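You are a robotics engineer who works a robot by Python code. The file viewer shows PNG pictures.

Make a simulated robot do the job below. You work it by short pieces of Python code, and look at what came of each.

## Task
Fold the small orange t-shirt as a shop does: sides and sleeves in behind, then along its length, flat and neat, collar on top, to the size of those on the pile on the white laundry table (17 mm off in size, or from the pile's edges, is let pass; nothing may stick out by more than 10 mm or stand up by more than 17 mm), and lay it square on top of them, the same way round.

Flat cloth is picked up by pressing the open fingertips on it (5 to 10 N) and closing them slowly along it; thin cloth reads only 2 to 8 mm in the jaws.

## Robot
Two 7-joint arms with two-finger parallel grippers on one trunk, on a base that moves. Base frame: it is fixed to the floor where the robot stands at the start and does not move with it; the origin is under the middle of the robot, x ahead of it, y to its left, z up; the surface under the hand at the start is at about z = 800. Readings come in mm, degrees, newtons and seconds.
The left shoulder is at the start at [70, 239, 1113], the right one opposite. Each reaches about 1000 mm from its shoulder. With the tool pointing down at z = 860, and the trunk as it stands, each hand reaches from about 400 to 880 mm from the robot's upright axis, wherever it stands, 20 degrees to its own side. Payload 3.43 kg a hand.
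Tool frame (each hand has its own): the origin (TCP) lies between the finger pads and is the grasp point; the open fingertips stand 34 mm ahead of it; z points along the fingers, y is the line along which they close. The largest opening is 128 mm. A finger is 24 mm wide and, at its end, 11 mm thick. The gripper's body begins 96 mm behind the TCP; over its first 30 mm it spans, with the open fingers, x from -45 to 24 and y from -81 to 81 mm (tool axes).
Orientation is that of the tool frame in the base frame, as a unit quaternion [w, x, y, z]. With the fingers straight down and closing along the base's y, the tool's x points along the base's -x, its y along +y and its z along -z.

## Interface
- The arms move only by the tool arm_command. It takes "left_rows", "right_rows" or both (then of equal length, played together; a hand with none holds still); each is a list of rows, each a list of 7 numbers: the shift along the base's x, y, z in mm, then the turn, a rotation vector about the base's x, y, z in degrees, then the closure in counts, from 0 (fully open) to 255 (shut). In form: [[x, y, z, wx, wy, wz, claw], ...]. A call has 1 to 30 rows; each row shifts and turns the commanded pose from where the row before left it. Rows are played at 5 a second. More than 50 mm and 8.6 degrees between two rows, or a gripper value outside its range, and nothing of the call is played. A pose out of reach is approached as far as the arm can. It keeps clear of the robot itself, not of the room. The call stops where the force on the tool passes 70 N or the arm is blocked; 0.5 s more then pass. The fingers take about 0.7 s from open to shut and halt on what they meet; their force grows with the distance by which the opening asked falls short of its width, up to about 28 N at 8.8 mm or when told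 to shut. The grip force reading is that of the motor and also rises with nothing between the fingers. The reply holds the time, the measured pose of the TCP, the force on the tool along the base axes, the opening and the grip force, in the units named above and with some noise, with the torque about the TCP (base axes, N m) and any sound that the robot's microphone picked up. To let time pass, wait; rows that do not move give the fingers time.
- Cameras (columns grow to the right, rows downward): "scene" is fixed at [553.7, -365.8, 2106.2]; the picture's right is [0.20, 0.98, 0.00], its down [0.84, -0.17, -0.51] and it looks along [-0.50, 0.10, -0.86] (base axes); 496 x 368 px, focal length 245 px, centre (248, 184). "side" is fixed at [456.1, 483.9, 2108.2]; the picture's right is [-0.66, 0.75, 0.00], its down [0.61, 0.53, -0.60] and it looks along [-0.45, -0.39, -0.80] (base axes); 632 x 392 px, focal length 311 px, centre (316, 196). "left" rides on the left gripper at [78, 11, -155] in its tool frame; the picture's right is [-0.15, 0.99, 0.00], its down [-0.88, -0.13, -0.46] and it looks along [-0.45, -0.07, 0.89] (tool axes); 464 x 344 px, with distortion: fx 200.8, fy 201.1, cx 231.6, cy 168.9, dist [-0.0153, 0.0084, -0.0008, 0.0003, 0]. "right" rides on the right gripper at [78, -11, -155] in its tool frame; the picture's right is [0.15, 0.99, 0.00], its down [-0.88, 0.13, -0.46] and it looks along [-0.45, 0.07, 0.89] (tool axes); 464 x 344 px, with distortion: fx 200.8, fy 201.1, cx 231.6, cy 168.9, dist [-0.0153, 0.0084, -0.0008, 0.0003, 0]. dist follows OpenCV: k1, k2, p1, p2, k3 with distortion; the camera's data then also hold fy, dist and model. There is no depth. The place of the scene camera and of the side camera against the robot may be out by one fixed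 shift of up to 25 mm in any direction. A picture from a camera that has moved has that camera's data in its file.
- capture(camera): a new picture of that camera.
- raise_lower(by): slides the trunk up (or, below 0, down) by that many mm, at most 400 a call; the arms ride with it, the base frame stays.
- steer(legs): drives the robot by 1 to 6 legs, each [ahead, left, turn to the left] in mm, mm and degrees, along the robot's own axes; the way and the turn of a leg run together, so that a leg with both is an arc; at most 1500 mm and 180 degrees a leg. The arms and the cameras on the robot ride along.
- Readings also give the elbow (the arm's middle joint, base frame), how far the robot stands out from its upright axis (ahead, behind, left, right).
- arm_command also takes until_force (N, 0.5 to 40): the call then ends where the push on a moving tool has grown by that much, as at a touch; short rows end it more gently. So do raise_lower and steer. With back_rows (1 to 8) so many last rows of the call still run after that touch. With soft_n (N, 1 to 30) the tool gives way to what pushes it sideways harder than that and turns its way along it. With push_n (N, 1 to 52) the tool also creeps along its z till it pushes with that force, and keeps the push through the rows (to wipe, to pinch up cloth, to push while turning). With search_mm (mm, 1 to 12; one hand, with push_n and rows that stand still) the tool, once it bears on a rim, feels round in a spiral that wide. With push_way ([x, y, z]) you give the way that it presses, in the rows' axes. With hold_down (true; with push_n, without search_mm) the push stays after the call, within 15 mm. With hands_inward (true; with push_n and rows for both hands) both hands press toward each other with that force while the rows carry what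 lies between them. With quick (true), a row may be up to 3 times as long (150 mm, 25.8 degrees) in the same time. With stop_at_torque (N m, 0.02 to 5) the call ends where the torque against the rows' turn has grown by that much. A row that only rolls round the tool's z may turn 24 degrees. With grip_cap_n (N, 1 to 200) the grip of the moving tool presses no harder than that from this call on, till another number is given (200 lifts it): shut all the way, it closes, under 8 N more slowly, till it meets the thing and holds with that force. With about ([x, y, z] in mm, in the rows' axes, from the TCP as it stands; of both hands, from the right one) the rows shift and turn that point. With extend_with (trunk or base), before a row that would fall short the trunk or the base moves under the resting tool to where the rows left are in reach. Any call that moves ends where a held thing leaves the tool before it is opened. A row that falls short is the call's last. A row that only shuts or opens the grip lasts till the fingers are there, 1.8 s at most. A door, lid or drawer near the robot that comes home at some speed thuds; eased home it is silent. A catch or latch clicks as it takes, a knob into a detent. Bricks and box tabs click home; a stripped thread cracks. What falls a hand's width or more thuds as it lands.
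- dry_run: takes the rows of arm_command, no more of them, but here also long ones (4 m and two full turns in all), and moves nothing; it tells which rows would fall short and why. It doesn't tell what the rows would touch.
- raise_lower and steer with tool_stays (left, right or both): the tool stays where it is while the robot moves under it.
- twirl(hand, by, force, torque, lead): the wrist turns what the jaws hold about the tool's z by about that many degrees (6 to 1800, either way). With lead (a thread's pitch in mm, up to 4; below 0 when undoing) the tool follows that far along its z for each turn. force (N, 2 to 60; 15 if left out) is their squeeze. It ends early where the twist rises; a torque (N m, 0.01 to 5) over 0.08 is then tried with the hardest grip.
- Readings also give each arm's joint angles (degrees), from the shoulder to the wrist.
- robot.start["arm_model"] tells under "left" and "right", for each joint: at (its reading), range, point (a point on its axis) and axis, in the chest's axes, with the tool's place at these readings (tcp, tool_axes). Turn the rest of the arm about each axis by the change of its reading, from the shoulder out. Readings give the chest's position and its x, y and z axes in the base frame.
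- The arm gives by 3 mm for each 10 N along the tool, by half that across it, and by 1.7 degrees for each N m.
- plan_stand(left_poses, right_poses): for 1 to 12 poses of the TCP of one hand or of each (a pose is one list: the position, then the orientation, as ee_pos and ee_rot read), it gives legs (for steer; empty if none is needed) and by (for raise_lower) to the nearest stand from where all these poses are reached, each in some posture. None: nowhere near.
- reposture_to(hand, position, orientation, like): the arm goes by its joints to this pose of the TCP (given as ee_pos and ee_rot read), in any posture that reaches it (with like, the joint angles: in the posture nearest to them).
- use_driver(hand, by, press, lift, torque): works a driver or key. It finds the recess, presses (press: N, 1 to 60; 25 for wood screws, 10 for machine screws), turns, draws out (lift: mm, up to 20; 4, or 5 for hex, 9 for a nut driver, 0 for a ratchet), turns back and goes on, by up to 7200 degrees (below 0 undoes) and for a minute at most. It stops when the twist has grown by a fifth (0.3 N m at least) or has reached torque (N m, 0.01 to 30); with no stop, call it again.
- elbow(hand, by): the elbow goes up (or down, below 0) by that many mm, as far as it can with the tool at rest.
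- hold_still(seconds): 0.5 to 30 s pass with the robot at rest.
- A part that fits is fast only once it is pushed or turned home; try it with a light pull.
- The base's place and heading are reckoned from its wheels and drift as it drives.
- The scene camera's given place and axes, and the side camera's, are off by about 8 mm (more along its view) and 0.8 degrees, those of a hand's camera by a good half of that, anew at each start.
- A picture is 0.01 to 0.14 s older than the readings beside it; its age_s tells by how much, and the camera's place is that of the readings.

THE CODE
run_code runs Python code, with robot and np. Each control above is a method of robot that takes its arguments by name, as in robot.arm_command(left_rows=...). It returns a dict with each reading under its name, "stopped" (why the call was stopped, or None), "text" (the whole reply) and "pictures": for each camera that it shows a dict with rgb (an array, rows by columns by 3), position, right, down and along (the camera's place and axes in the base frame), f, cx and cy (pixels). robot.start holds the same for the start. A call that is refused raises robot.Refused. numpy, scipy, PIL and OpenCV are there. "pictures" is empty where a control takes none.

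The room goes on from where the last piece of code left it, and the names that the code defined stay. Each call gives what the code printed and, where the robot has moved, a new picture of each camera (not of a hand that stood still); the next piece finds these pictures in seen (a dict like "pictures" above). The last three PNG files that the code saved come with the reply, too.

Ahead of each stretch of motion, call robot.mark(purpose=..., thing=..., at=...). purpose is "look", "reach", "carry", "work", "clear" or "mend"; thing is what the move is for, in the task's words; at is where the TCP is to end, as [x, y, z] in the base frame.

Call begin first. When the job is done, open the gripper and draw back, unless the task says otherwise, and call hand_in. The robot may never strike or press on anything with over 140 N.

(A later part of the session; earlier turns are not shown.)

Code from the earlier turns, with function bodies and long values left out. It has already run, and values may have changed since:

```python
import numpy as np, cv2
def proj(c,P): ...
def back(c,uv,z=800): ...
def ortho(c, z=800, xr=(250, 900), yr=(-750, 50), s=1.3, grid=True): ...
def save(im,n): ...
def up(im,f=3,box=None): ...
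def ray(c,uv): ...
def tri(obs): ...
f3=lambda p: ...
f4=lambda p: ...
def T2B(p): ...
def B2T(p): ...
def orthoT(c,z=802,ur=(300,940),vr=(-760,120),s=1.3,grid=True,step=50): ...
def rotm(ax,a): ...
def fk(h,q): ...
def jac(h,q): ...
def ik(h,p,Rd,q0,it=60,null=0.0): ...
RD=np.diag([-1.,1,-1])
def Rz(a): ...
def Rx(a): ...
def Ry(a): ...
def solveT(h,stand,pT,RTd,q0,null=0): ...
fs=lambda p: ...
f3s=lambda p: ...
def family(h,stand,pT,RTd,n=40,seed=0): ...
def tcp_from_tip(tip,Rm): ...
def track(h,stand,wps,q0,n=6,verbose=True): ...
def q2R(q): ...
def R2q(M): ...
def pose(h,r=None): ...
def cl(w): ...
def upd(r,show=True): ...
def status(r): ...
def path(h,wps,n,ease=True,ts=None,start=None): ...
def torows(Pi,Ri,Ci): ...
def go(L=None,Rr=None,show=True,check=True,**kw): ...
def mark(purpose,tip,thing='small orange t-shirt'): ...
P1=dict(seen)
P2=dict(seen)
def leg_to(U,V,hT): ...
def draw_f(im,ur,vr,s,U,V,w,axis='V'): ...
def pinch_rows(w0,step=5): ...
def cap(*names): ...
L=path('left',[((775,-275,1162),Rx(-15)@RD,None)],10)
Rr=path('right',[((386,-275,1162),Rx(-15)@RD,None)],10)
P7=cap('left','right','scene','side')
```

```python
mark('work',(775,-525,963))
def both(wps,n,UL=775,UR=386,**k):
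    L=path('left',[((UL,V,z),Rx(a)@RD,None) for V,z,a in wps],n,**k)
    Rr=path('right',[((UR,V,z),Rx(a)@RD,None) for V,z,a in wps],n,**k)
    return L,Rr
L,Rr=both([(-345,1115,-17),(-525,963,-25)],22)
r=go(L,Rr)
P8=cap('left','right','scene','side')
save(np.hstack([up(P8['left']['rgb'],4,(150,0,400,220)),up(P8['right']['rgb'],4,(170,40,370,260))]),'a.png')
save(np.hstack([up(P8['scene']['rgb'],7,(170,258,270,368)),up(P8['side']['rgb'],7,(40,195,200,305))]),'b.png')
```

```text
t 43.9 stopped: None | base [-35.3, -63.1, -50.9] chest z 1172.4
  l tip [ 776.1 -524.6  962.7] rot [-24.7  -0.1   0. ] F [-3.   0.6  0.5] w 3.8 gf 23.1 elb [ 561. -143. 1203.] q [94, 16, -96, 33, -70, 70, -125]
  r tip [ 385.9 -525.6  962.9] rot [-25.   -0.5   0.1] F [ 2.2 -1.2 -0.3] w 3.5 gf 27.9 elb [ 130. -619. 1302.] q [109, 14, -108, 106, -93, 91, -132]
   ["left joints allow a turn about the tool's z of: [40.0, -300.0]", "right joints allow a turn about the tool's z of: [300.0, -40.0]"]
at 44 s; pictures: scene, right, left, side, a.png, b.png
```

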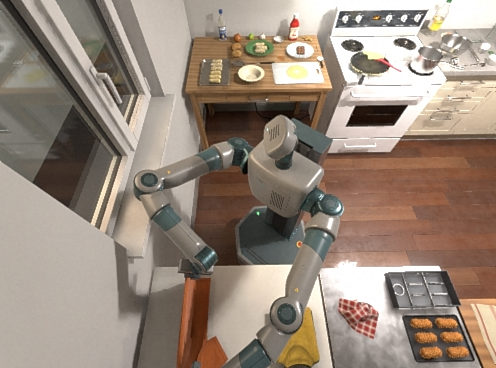

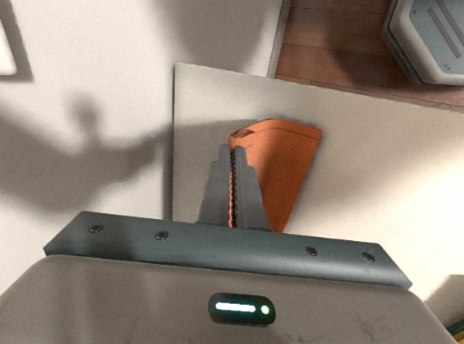

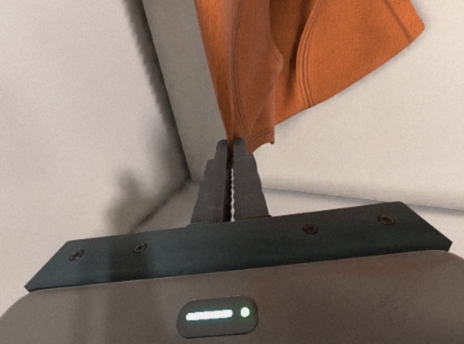

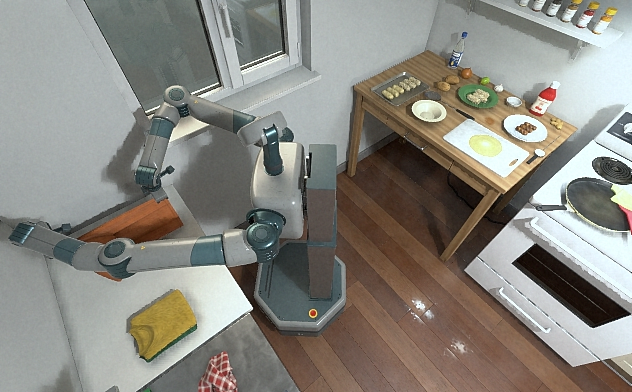

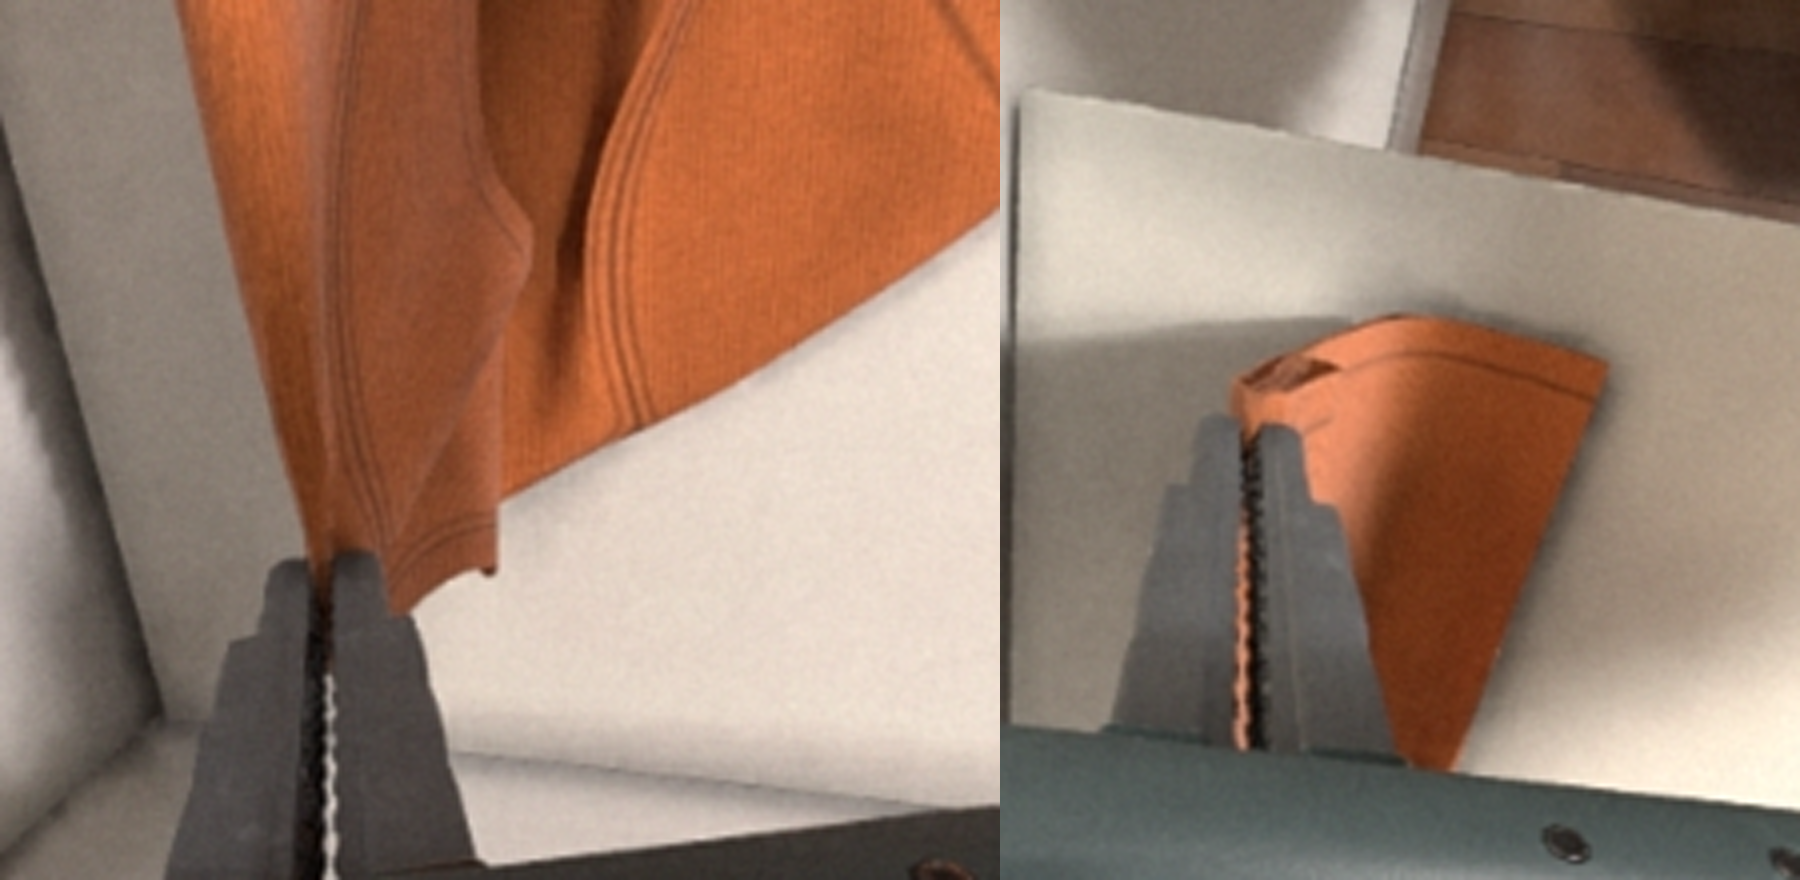

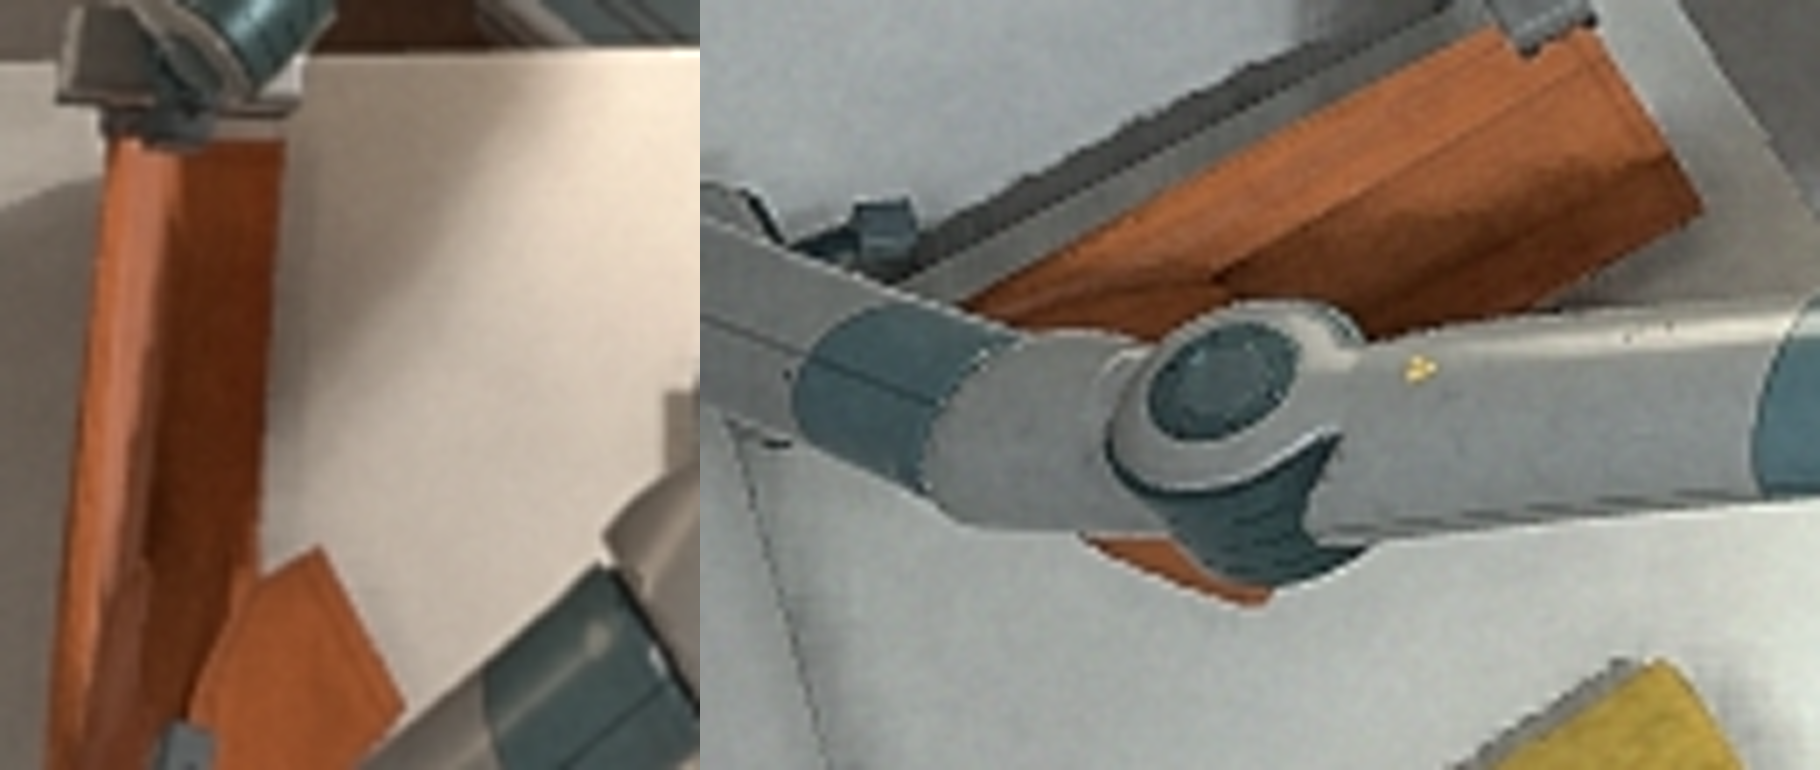

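```python
ur=(560,840);vr=(-580,-260)
a=orthoT(P8['left'],ur=ur,vr=vr,s=3,step=20)
ur=(340,620)
b=orthoT(P8['right'],ur=ur,vr=vr,s=2,step=20)
save(a,'a.png');save(b,'b.png')
save(orthoT(P8['scene'],ur=(340,780),vr=(-620,-240),s=2.2,step=20),'c.png')
```

```text
at 44 s; pictures: a.png, b.png, c.png
```

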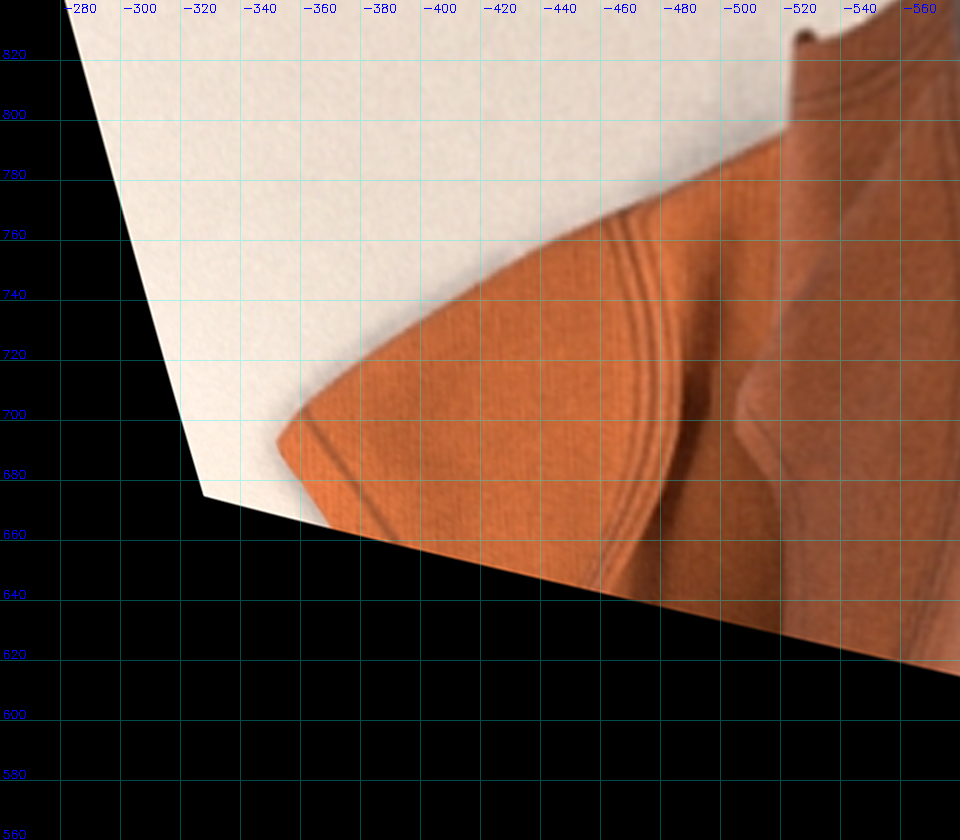

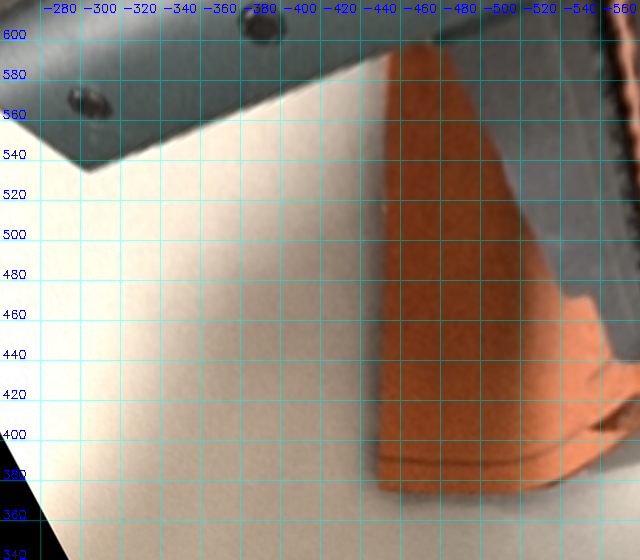

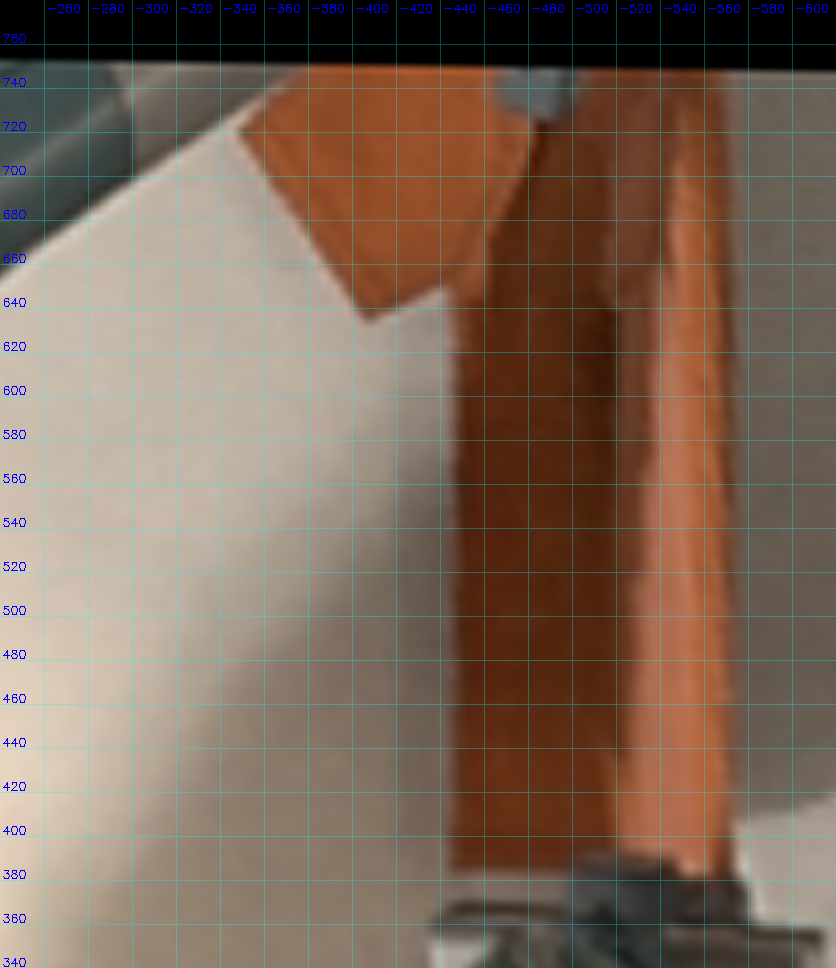

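```python
mark('work',(775,-360,815))
L,Rr=both([(-508,945,-27),(-430,860,-39),(-393,829,-46),(-361,816,-50)],22)
r=go(L,Rr)
P9=cap('left','right','scene','side')
save(np.hstack([up(P9['left']['rgb'],4,(100,0,350,220)),up(P9['right']['rgb'],4,(120,40,320,260))]),'a.png')
save(np.hstack([orthoT(P9['scene'],z=808,ur=(340,860),vr=(-580,-260),s=2,step=20),orthoT(P9['side'],z=808,ur=(340,860),vr=(-580,-260),s=2,step=20)]),'b.png')
```

```text
t 49.2 stopped: None | base [-35.3, -63.1, -50.9] chest z 1173.2
  l tip [ 773.6 -360.1  815. ] rot [-49.9   0.2   0.2] F [-2.5 -0.7  0.6] w 3.8 gf 22.8 elb [ 600.  128. 1078.] q [70, 52, -85, 75, -64, 35, -137]
  r tip [ 385.9 -360.9  816.8] rot [-49.9   0.4  -0.1] F [ 2.1 -3.8  1.4] w 3.5 gf 28.5 elb [ 287. -416. 1183.] q [94, -21, -123, 97, -101, 105, -101]
   ["left joints allow a turn about the tool's z of: [30.0, -360.0]", "right joints allow a turn about the tool's z of: [270.0, -70.0]"]
at 49 s; pictures: scene, right, left, side, a.png, b.png
```

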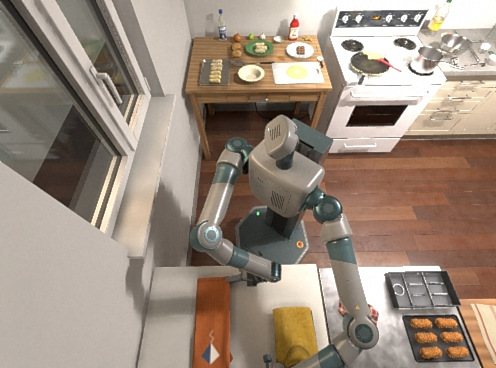

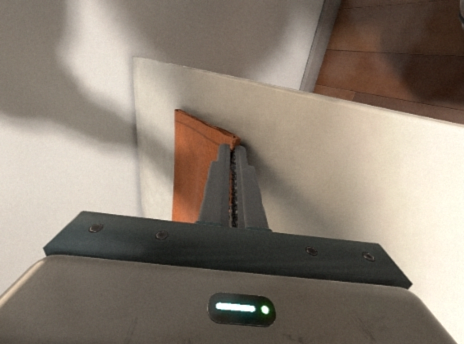

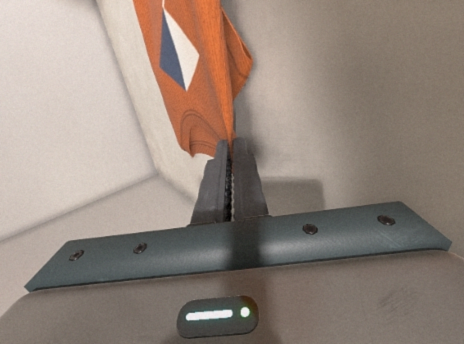

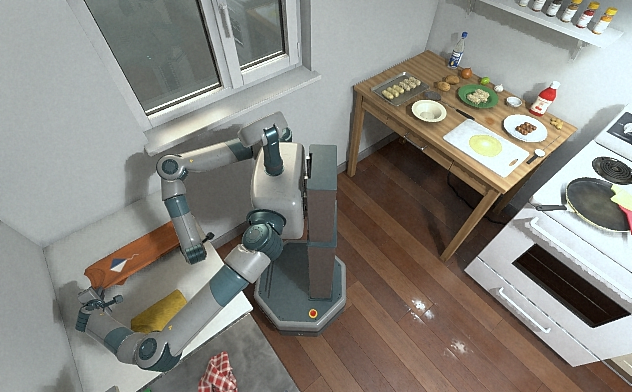

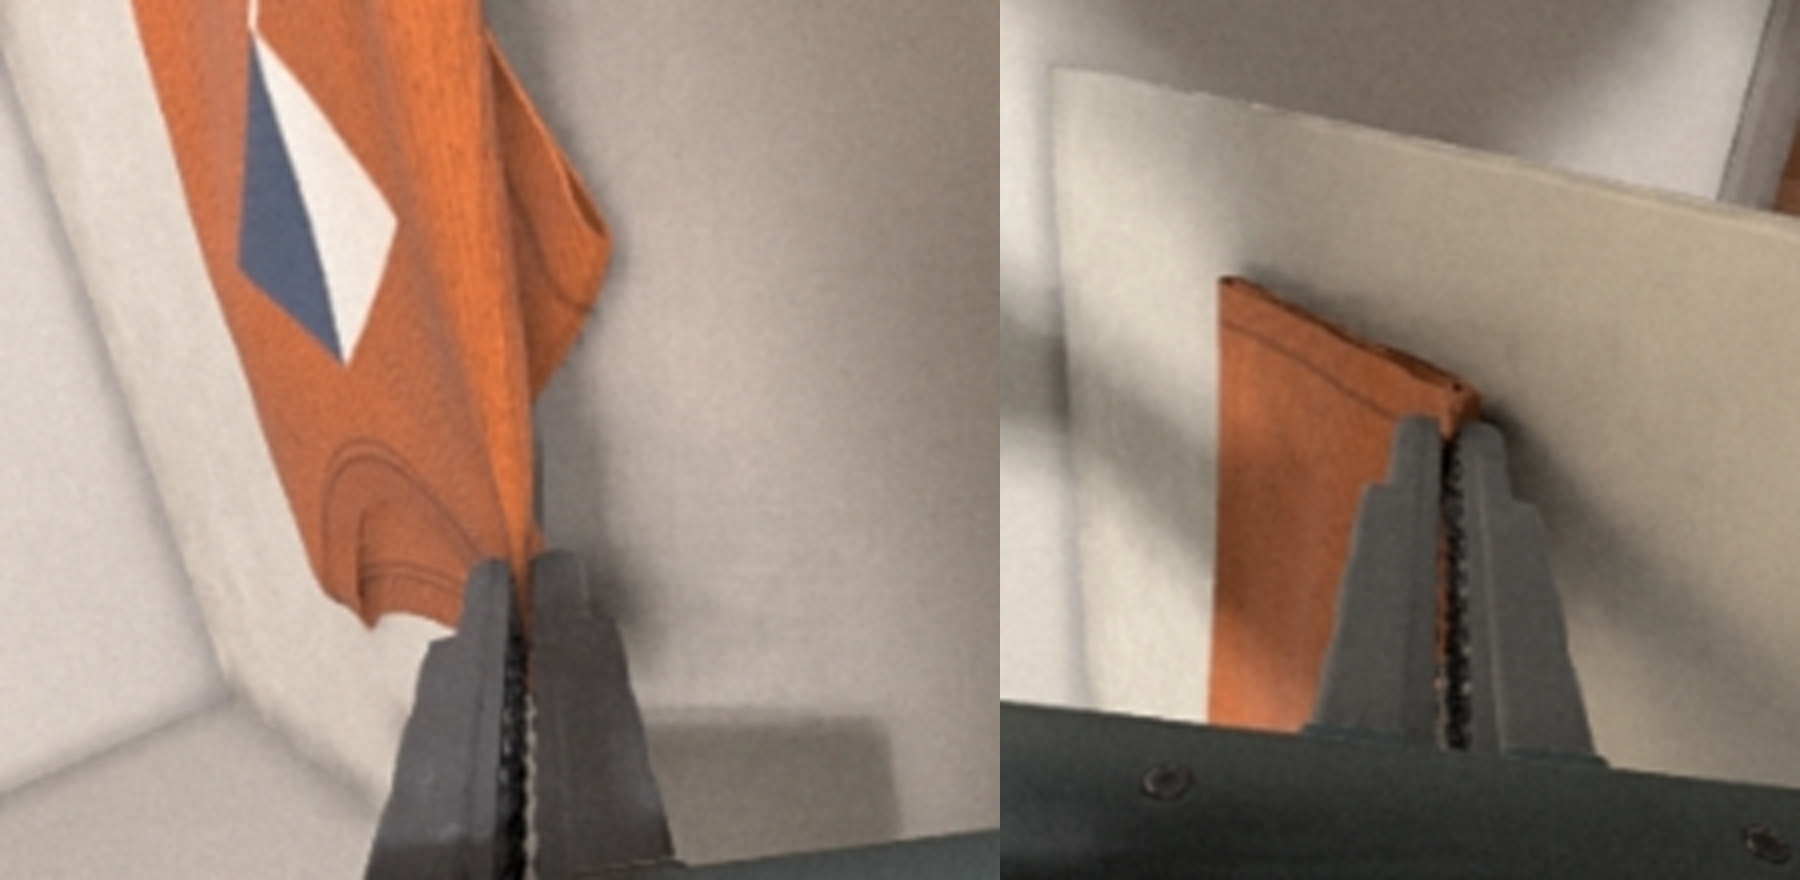

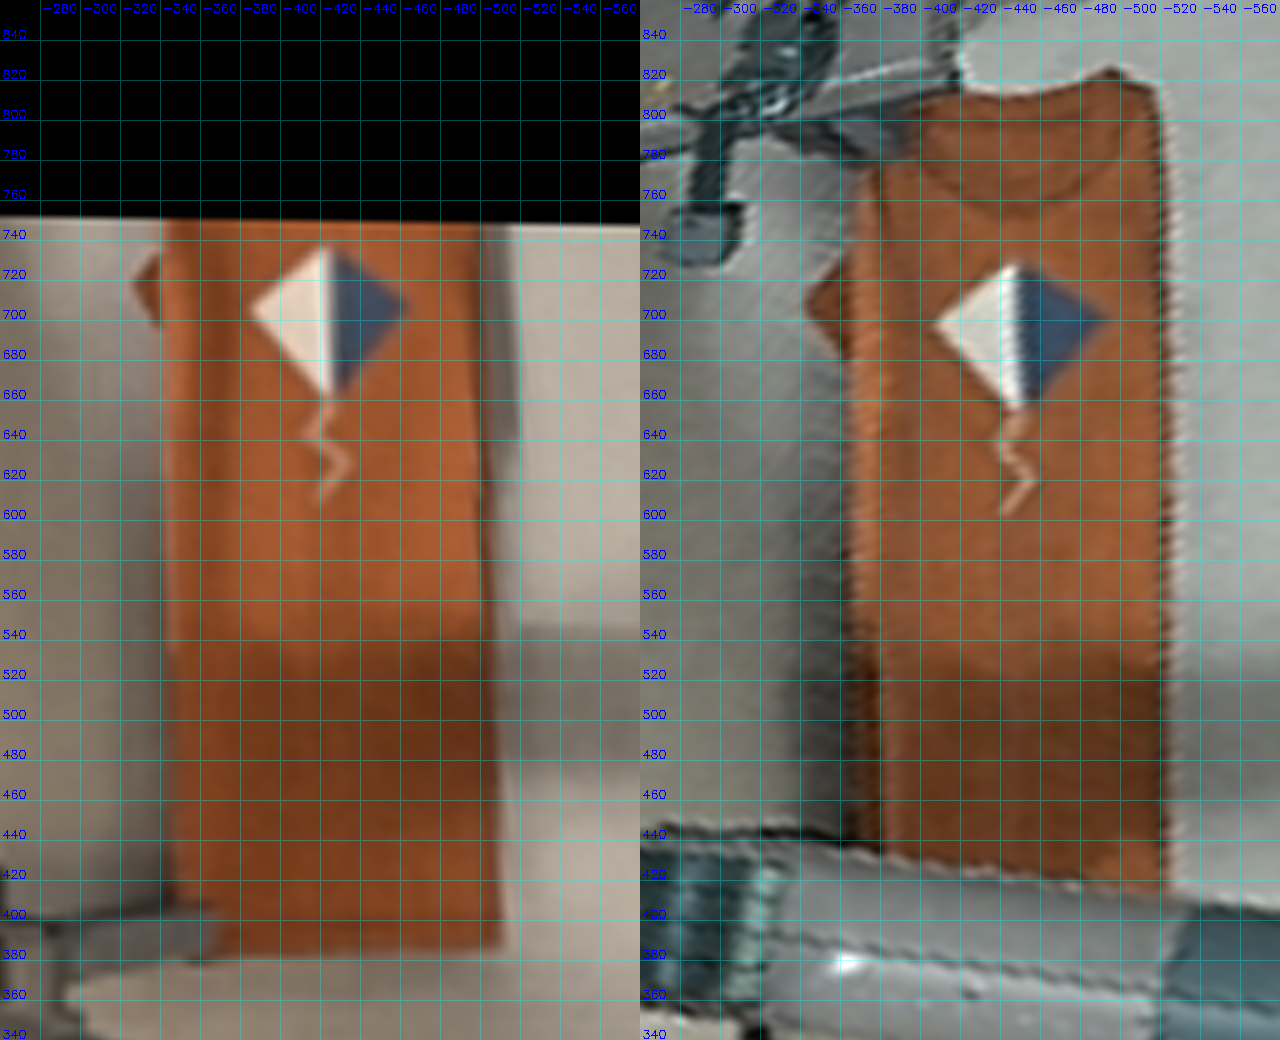

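```python
a=orthoT(P9['left'],z=808,ur=(600,840),vr=(-560,-280),s=3,step=20)
b=orthoT(P9['right'],z=806,ur=(340,580),vr=(-560,-280),s=3,step=20)
save(np.hstack([a,b]),'a.png')
# calibrate the fixed cameras against the first flat shirt
def orange(im):
    f=im.astype(float); return (f[...,0]-f[...,2])/(f.sum(-1)+1)
for n,Pp in (('scene',P2),('side',P1)):
    im=orthoT(Pp[n],z=803,ur=(340,900),vr=(-760,-140),s=2,grid=False); o=orange(im)
    for U in (420,500,600):
        row=o[int((900-U)*2)]; idx=np.where(row>0.2)[0]; idx=idx[(-140-idx/2)<-230]
        print(n,U,-140-idx.min()/2,-140-idx.max()/2)
    col=o[:,int((-140+440)*2)]; idx=np.where(col>0.2)[0]; print(n,'hem',900-idx.max()/2)
for n in ('scene','side'):
    im=orthoT(P9[n],z=810,ur=(340,900),vr=(-760,-140),s=2,grid=False); o=orange(im)
    for U in (420,460,500,550,600,650,680,710,740,780):
        row=o[int((900-U)*2)]; idx=np.where(row>0.2)[0]; idx=idx[(-140-idx/2)<-230]
        if len(idx): print(n,U,-140-idx.min()/2,-140-idx.max()/2)
```

```text
scene 420 -269.0 -604.5
scene 500 -269.5 -605.0
scene 600 -268.5 -605.0
scene hem 403.5
side 420 -285.0 -618.5
side 500 -286.0 -619.5
side 600 -287.5 -620.0
side hem 396.0
scene 420 -343.5 -508.0
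scene 460 -344.0 -507.5
scene 500 -343.5 -506.5
scene 550 -341.0 -506.0
scene 600 -341.0 -504.0
scene 650 -343.0 -502.5
scene 680 -342.0 -502.0
scene 710 -331.5 -501.0
scene 740 -342.0 -501.0
side 420 -479.0 -520.0
side 460 -368.5 -519.0
side 500 -363.0 -519.5
side 550 -365.0 -520.5
side 600 -364.0 -522.0
side 650 -366.0 -522.0
side 680 -360.0 -520.5
side 710 -344.5 -519.0
side 740 -368.5 -517.5
side 780 -394.5 -517.5
at 49 s; pictures: a.png
```

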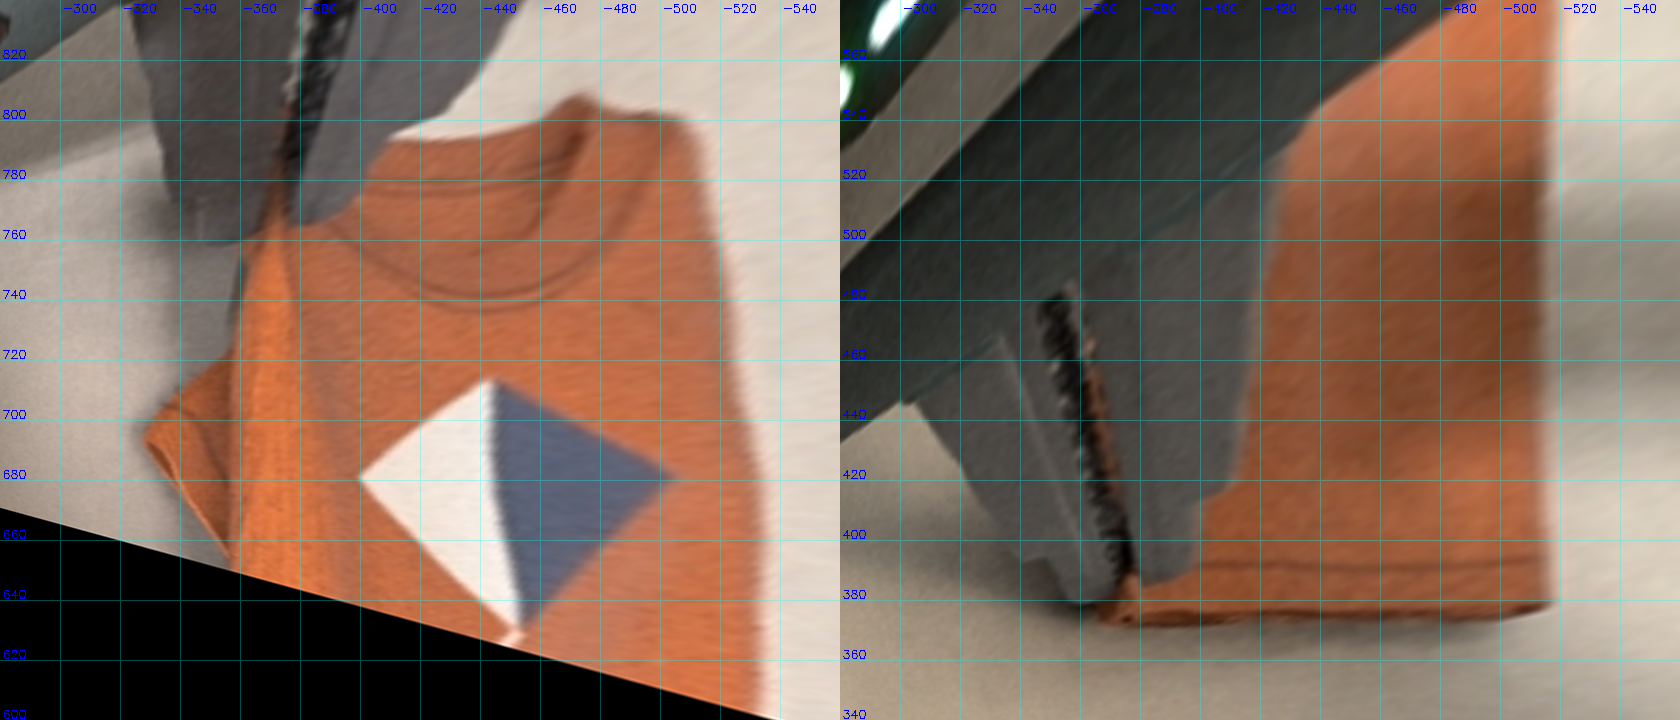

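```python
mark('mend',(775,-570,974))
L,Rr=both([(-400,853,-46),(-470,923,-38),(-512,968,-34),(-570,975,-33)],20)
r=go(L,Rr)
P10=cap('left','right','scene','side')
save(np.hstack([up(P10['left']['rgb'],4,(150,0,430,220)),up(P10['right']['rgb'],4,(190,40,370,260))]),'a.png')
save(np.hstack([orthoT(P10['left'],z=803,ur=(580,840),vr=(-600,-300),s=3,step=20),orthoT(P10['right'],z=803,ur=(340,600),vr=(-600,-400),s=3,step=20)]),'b.png')
save(orthoT(P10['scene'],ur=(340,780),vr=(-660,-280),s=2.2,step=20),'c.png')
```

```text
t 54.0 stopped: None | base [-35.3, -63.0, -50.9] chest z 1173.1
  l tip [ 777.2 -573.3  976.3] rot [-33.4  -0.4  -0.3] F [-3.   0.7  0.2] w 3.8 gf 22.9 elb [ 546. -167. 1193.] q [93, 12, -91, 26, -68, 65, -130]
  r tip [ 386.2 -570.3  974.4] rot [-33.6  -0.1  -0.1] F [ 2.4 -1.9  0.3] w 3.5 gf 28.0 elb [ 129. -616. 1311.] q [111, 14, -112, 105, -98, 94, -132]
   ["left joints allow a turn about the tool's z of: [40.0, -310.0]", "right joints allow a turn about the tool's z of: [310.0, -40.0]"]
at 54 s; pictures: scene, right, left, side, a.png, b.png, c.png
```

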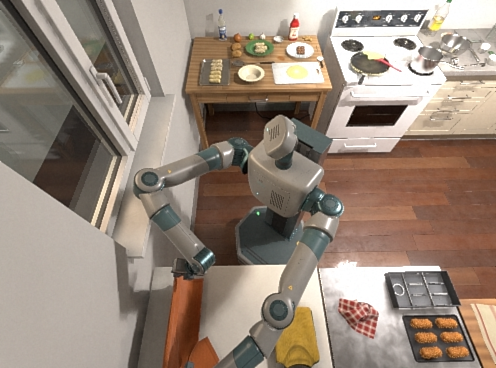

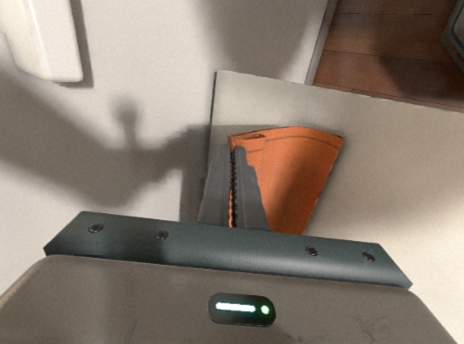

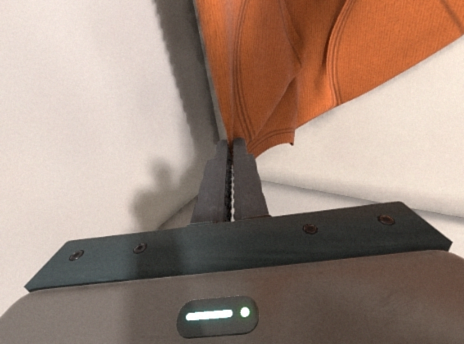

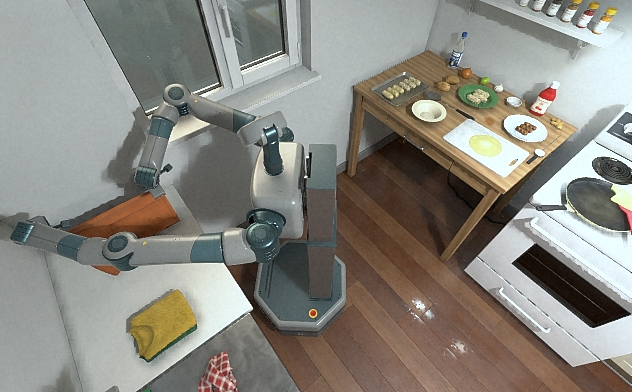

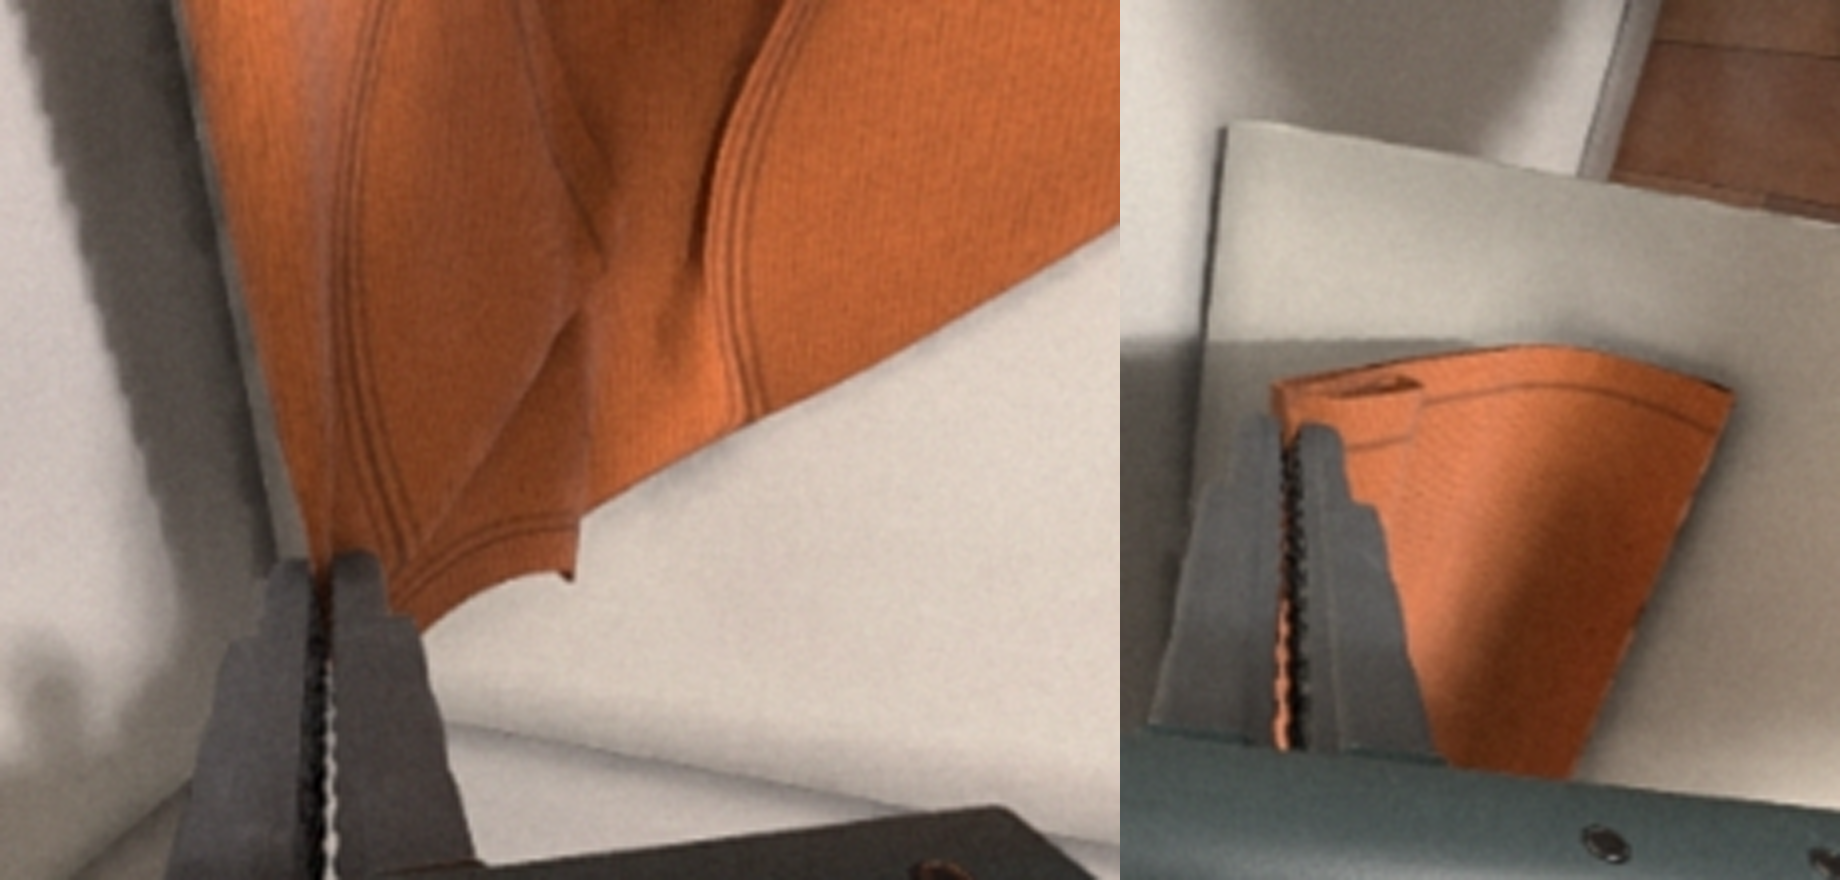

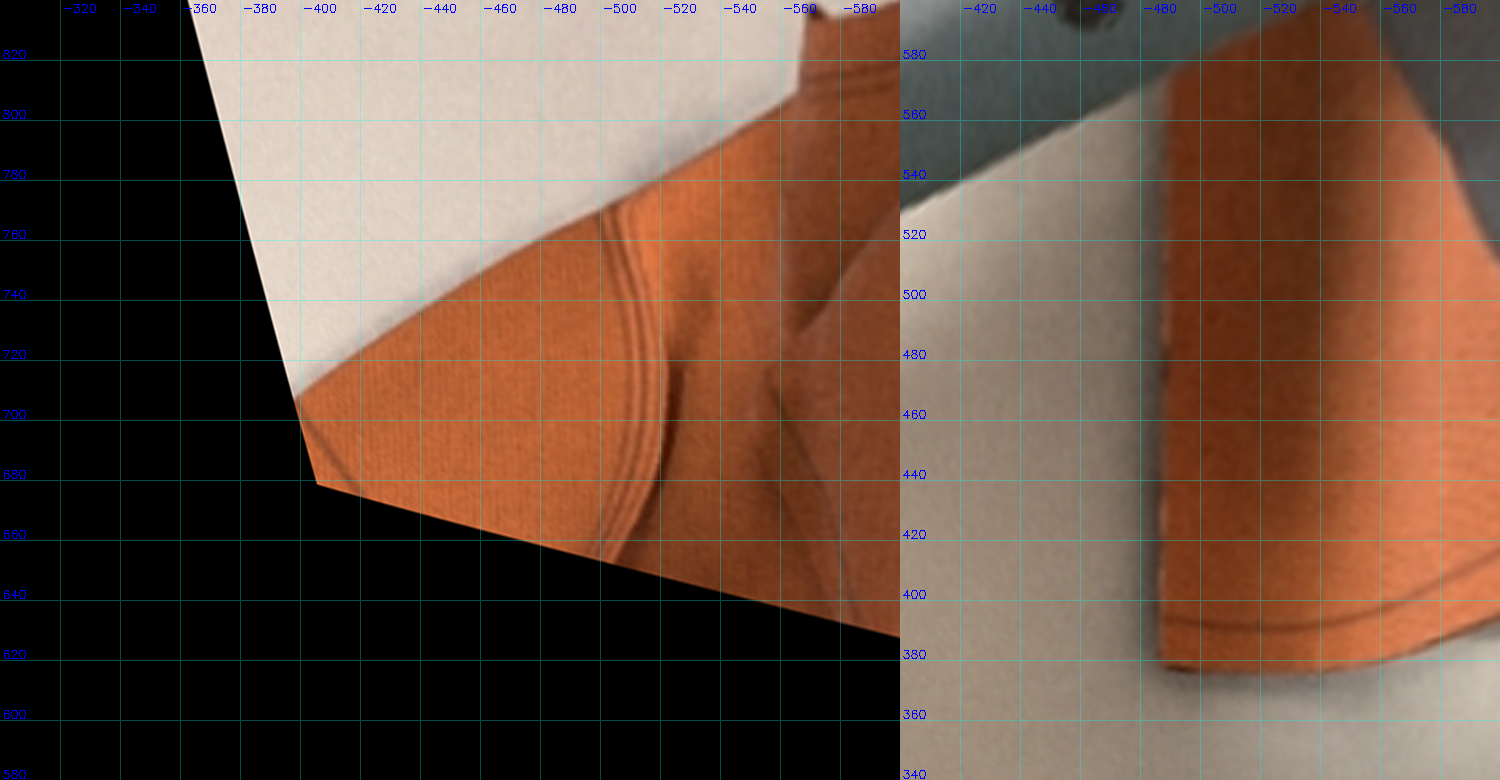

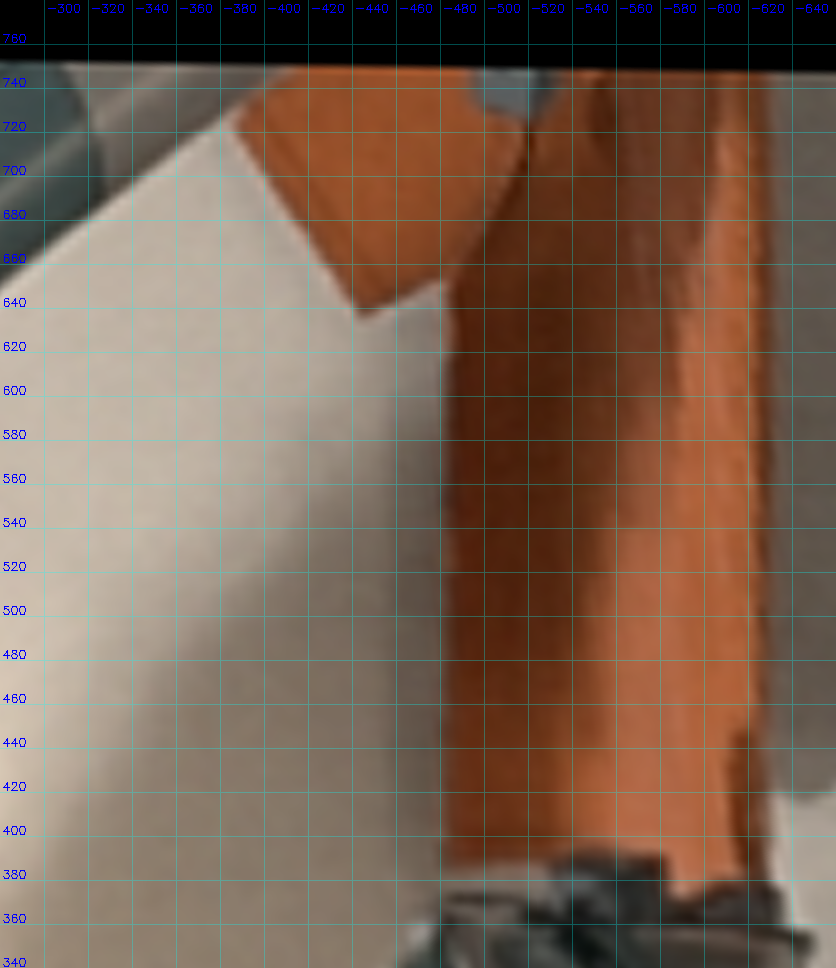

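```python
def avg(n,k=8):
    cs=[robot.capture(camera=n)['pictures'][n] for _ in range(k)]
    c=dict(cs[-1]); c['rgb']=np.mean([x['rgb'].astype(np.float32) for x in cs],0).round().astype(np.uint8); return c
def stretch(im,lo=1,hi=99.5):
    g=im.astype(float); a,b=np.percentile(g,[lo,hi]); return np.clip((g-a)/(b-a)*255,0,255).astype(np.uint8)
cl_=avg('left'); cs_=avg('scene')
g=up(cl_['rgb'],7,(270,0,464,140))[...,0]; save(stretch(g),'a.png')
g=up(cs_['rgb'],14,(160,315,230,368))[...,0]; save(stretch(g),'b.png')
print(B2T(cl_['position']))
```

```text
[ 697.7 -459.1 1127.9]
at 54 s; pictures: a.png, b.png
```

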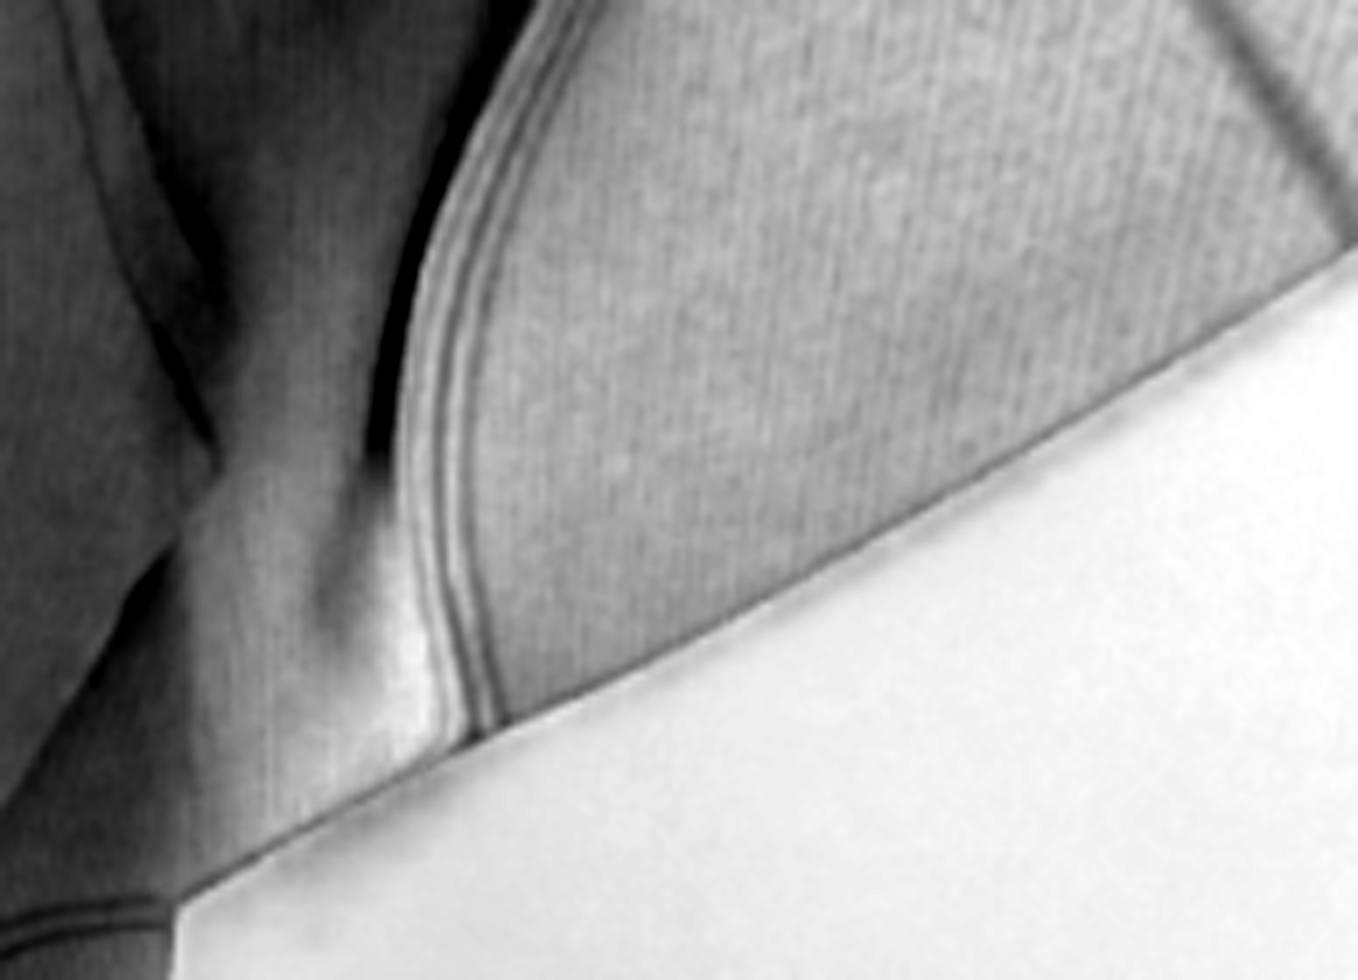

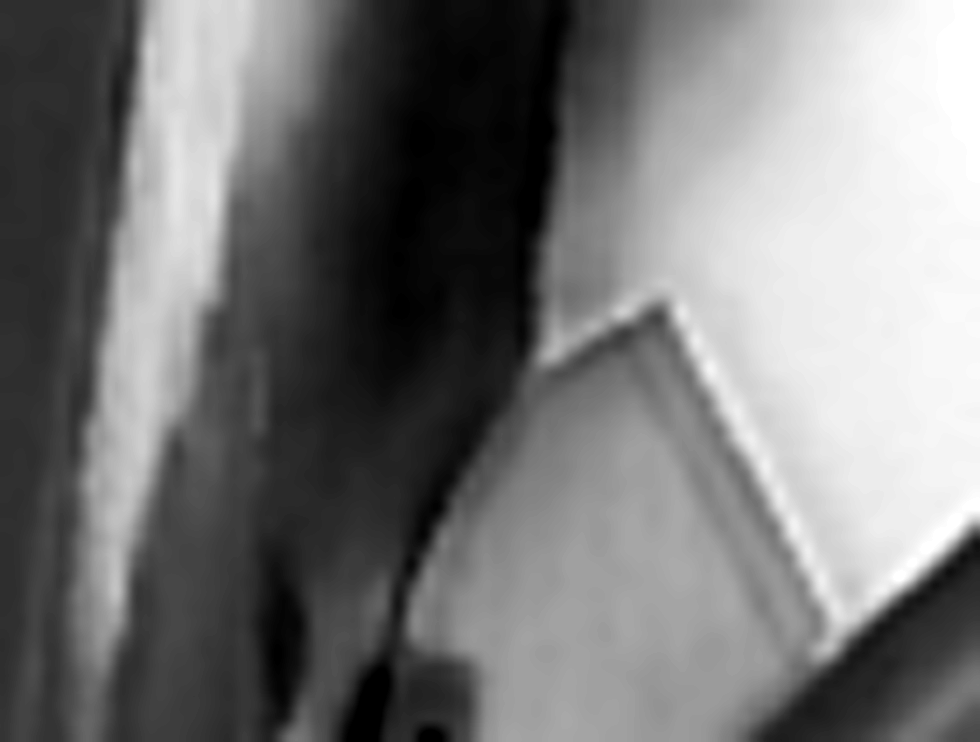

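```python
mark('work',(775,-386,815))
def both2(wps,n,UL=775,UR=386,dL=8,**k):
    L=path('left',[((UL,V+dL,z),Rx(a)@RD,None) for V,z,a in wps],n,**k)
    Rr=path('right',[((UR,V,z),Rx(a)@RD,None) for V,z,a in wps],n,**k)
    return L,Rr
L,Rr=both2([(-550,971,-37),(-525,946,-42),(-460,881,-47),(-395,816,-50)],22)
r=go(L,Rr)
P11=cap('left','right','scene','side')
save(np.hstack([up(P11['left']['rgb'],4,(100,0,350,220)),up(P11['right']['rgb'],4,(120,40,320,260))]),'a.png')
save(np.hstack([orthoT(P11['scene'],z=808,ur=(340,860),vr=(-620,-300),s=2,step=20),orthoT(P11['side'],z=808,ur=(340,860),vr=(-620,-300),s=2,step=20)]),'b.png')
a=orthoT(P11['left'],z=808,ur=(600,840),vr=(-600,-320),s=3,step=20)
b=orthoT(P11['right'],z=806,ur=(340,580),vr=(-600,-320),s=3,step=20)
save(np.hstack([a,b]),'c.png')
def edges(c,z=810,Us=(420,460,500,550,600,650,680,710,740),vmax=-230):
    im=orthoT(c,z=z,ur=(340,900),vr=(-760,-140),s=2,grid=False); o=orange(im)
    for U in Us:
        row=o[int((900-U)*2)]; idx=np.where(row>0.2)[0]; idx=idx[(-140-idx/2)<vmax]
        if len(idx): print(U,-140-idx.min()/2-8,-140-idx.max()/2-1,'w',(idx.max()-idx.min())/2-7)
edges(P11['scene'])
```

```text
t 59.3 stopped: None | base [-35.3, -63.1, -50.9] chest z 1173.6
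  l tip [ 774.1 -384.7  815.7] rot [-49.6   0.4   0.5] F [-3.  -0.8  1. ] w 3.8 gf 23.1 elb [ 602.  105. 1075.] q [71, 49, -85, 72, -65, 35, -136]
  r tip [ 386.1 -394.9  816.4] rot [-49.4  -0.1   0.1] F [ 2.8 -3.3  1.3] w 3.5 gf 28.1 elb [ 276. -450. 1183.] q [94, -16, -123, 100, -104, 104, -103]
   ["left joints allow a turn about the tool's z of: [40.0, -360.0]", "right joints allow a turn about the tool's z of: [280.0, -70.0]"]
420 -388.5 -548.5 w 160.0
460 -386.0 -546.5 w 160.5
500 -384.5 -546.0 w 161.5
550 -381.5 -545.0 w 163.5
600 -381.5 -543.5 w 162.0
650 -380.5 -543.0 w 162.5
680 -380.0 -543.0 w 163.0
710 -378.0 -540.5 w 162.5
740 -377.0 -540.5 w 163.5
at 59 s; pictures: scene, right, left, side, a.png, b.png, c.png
```

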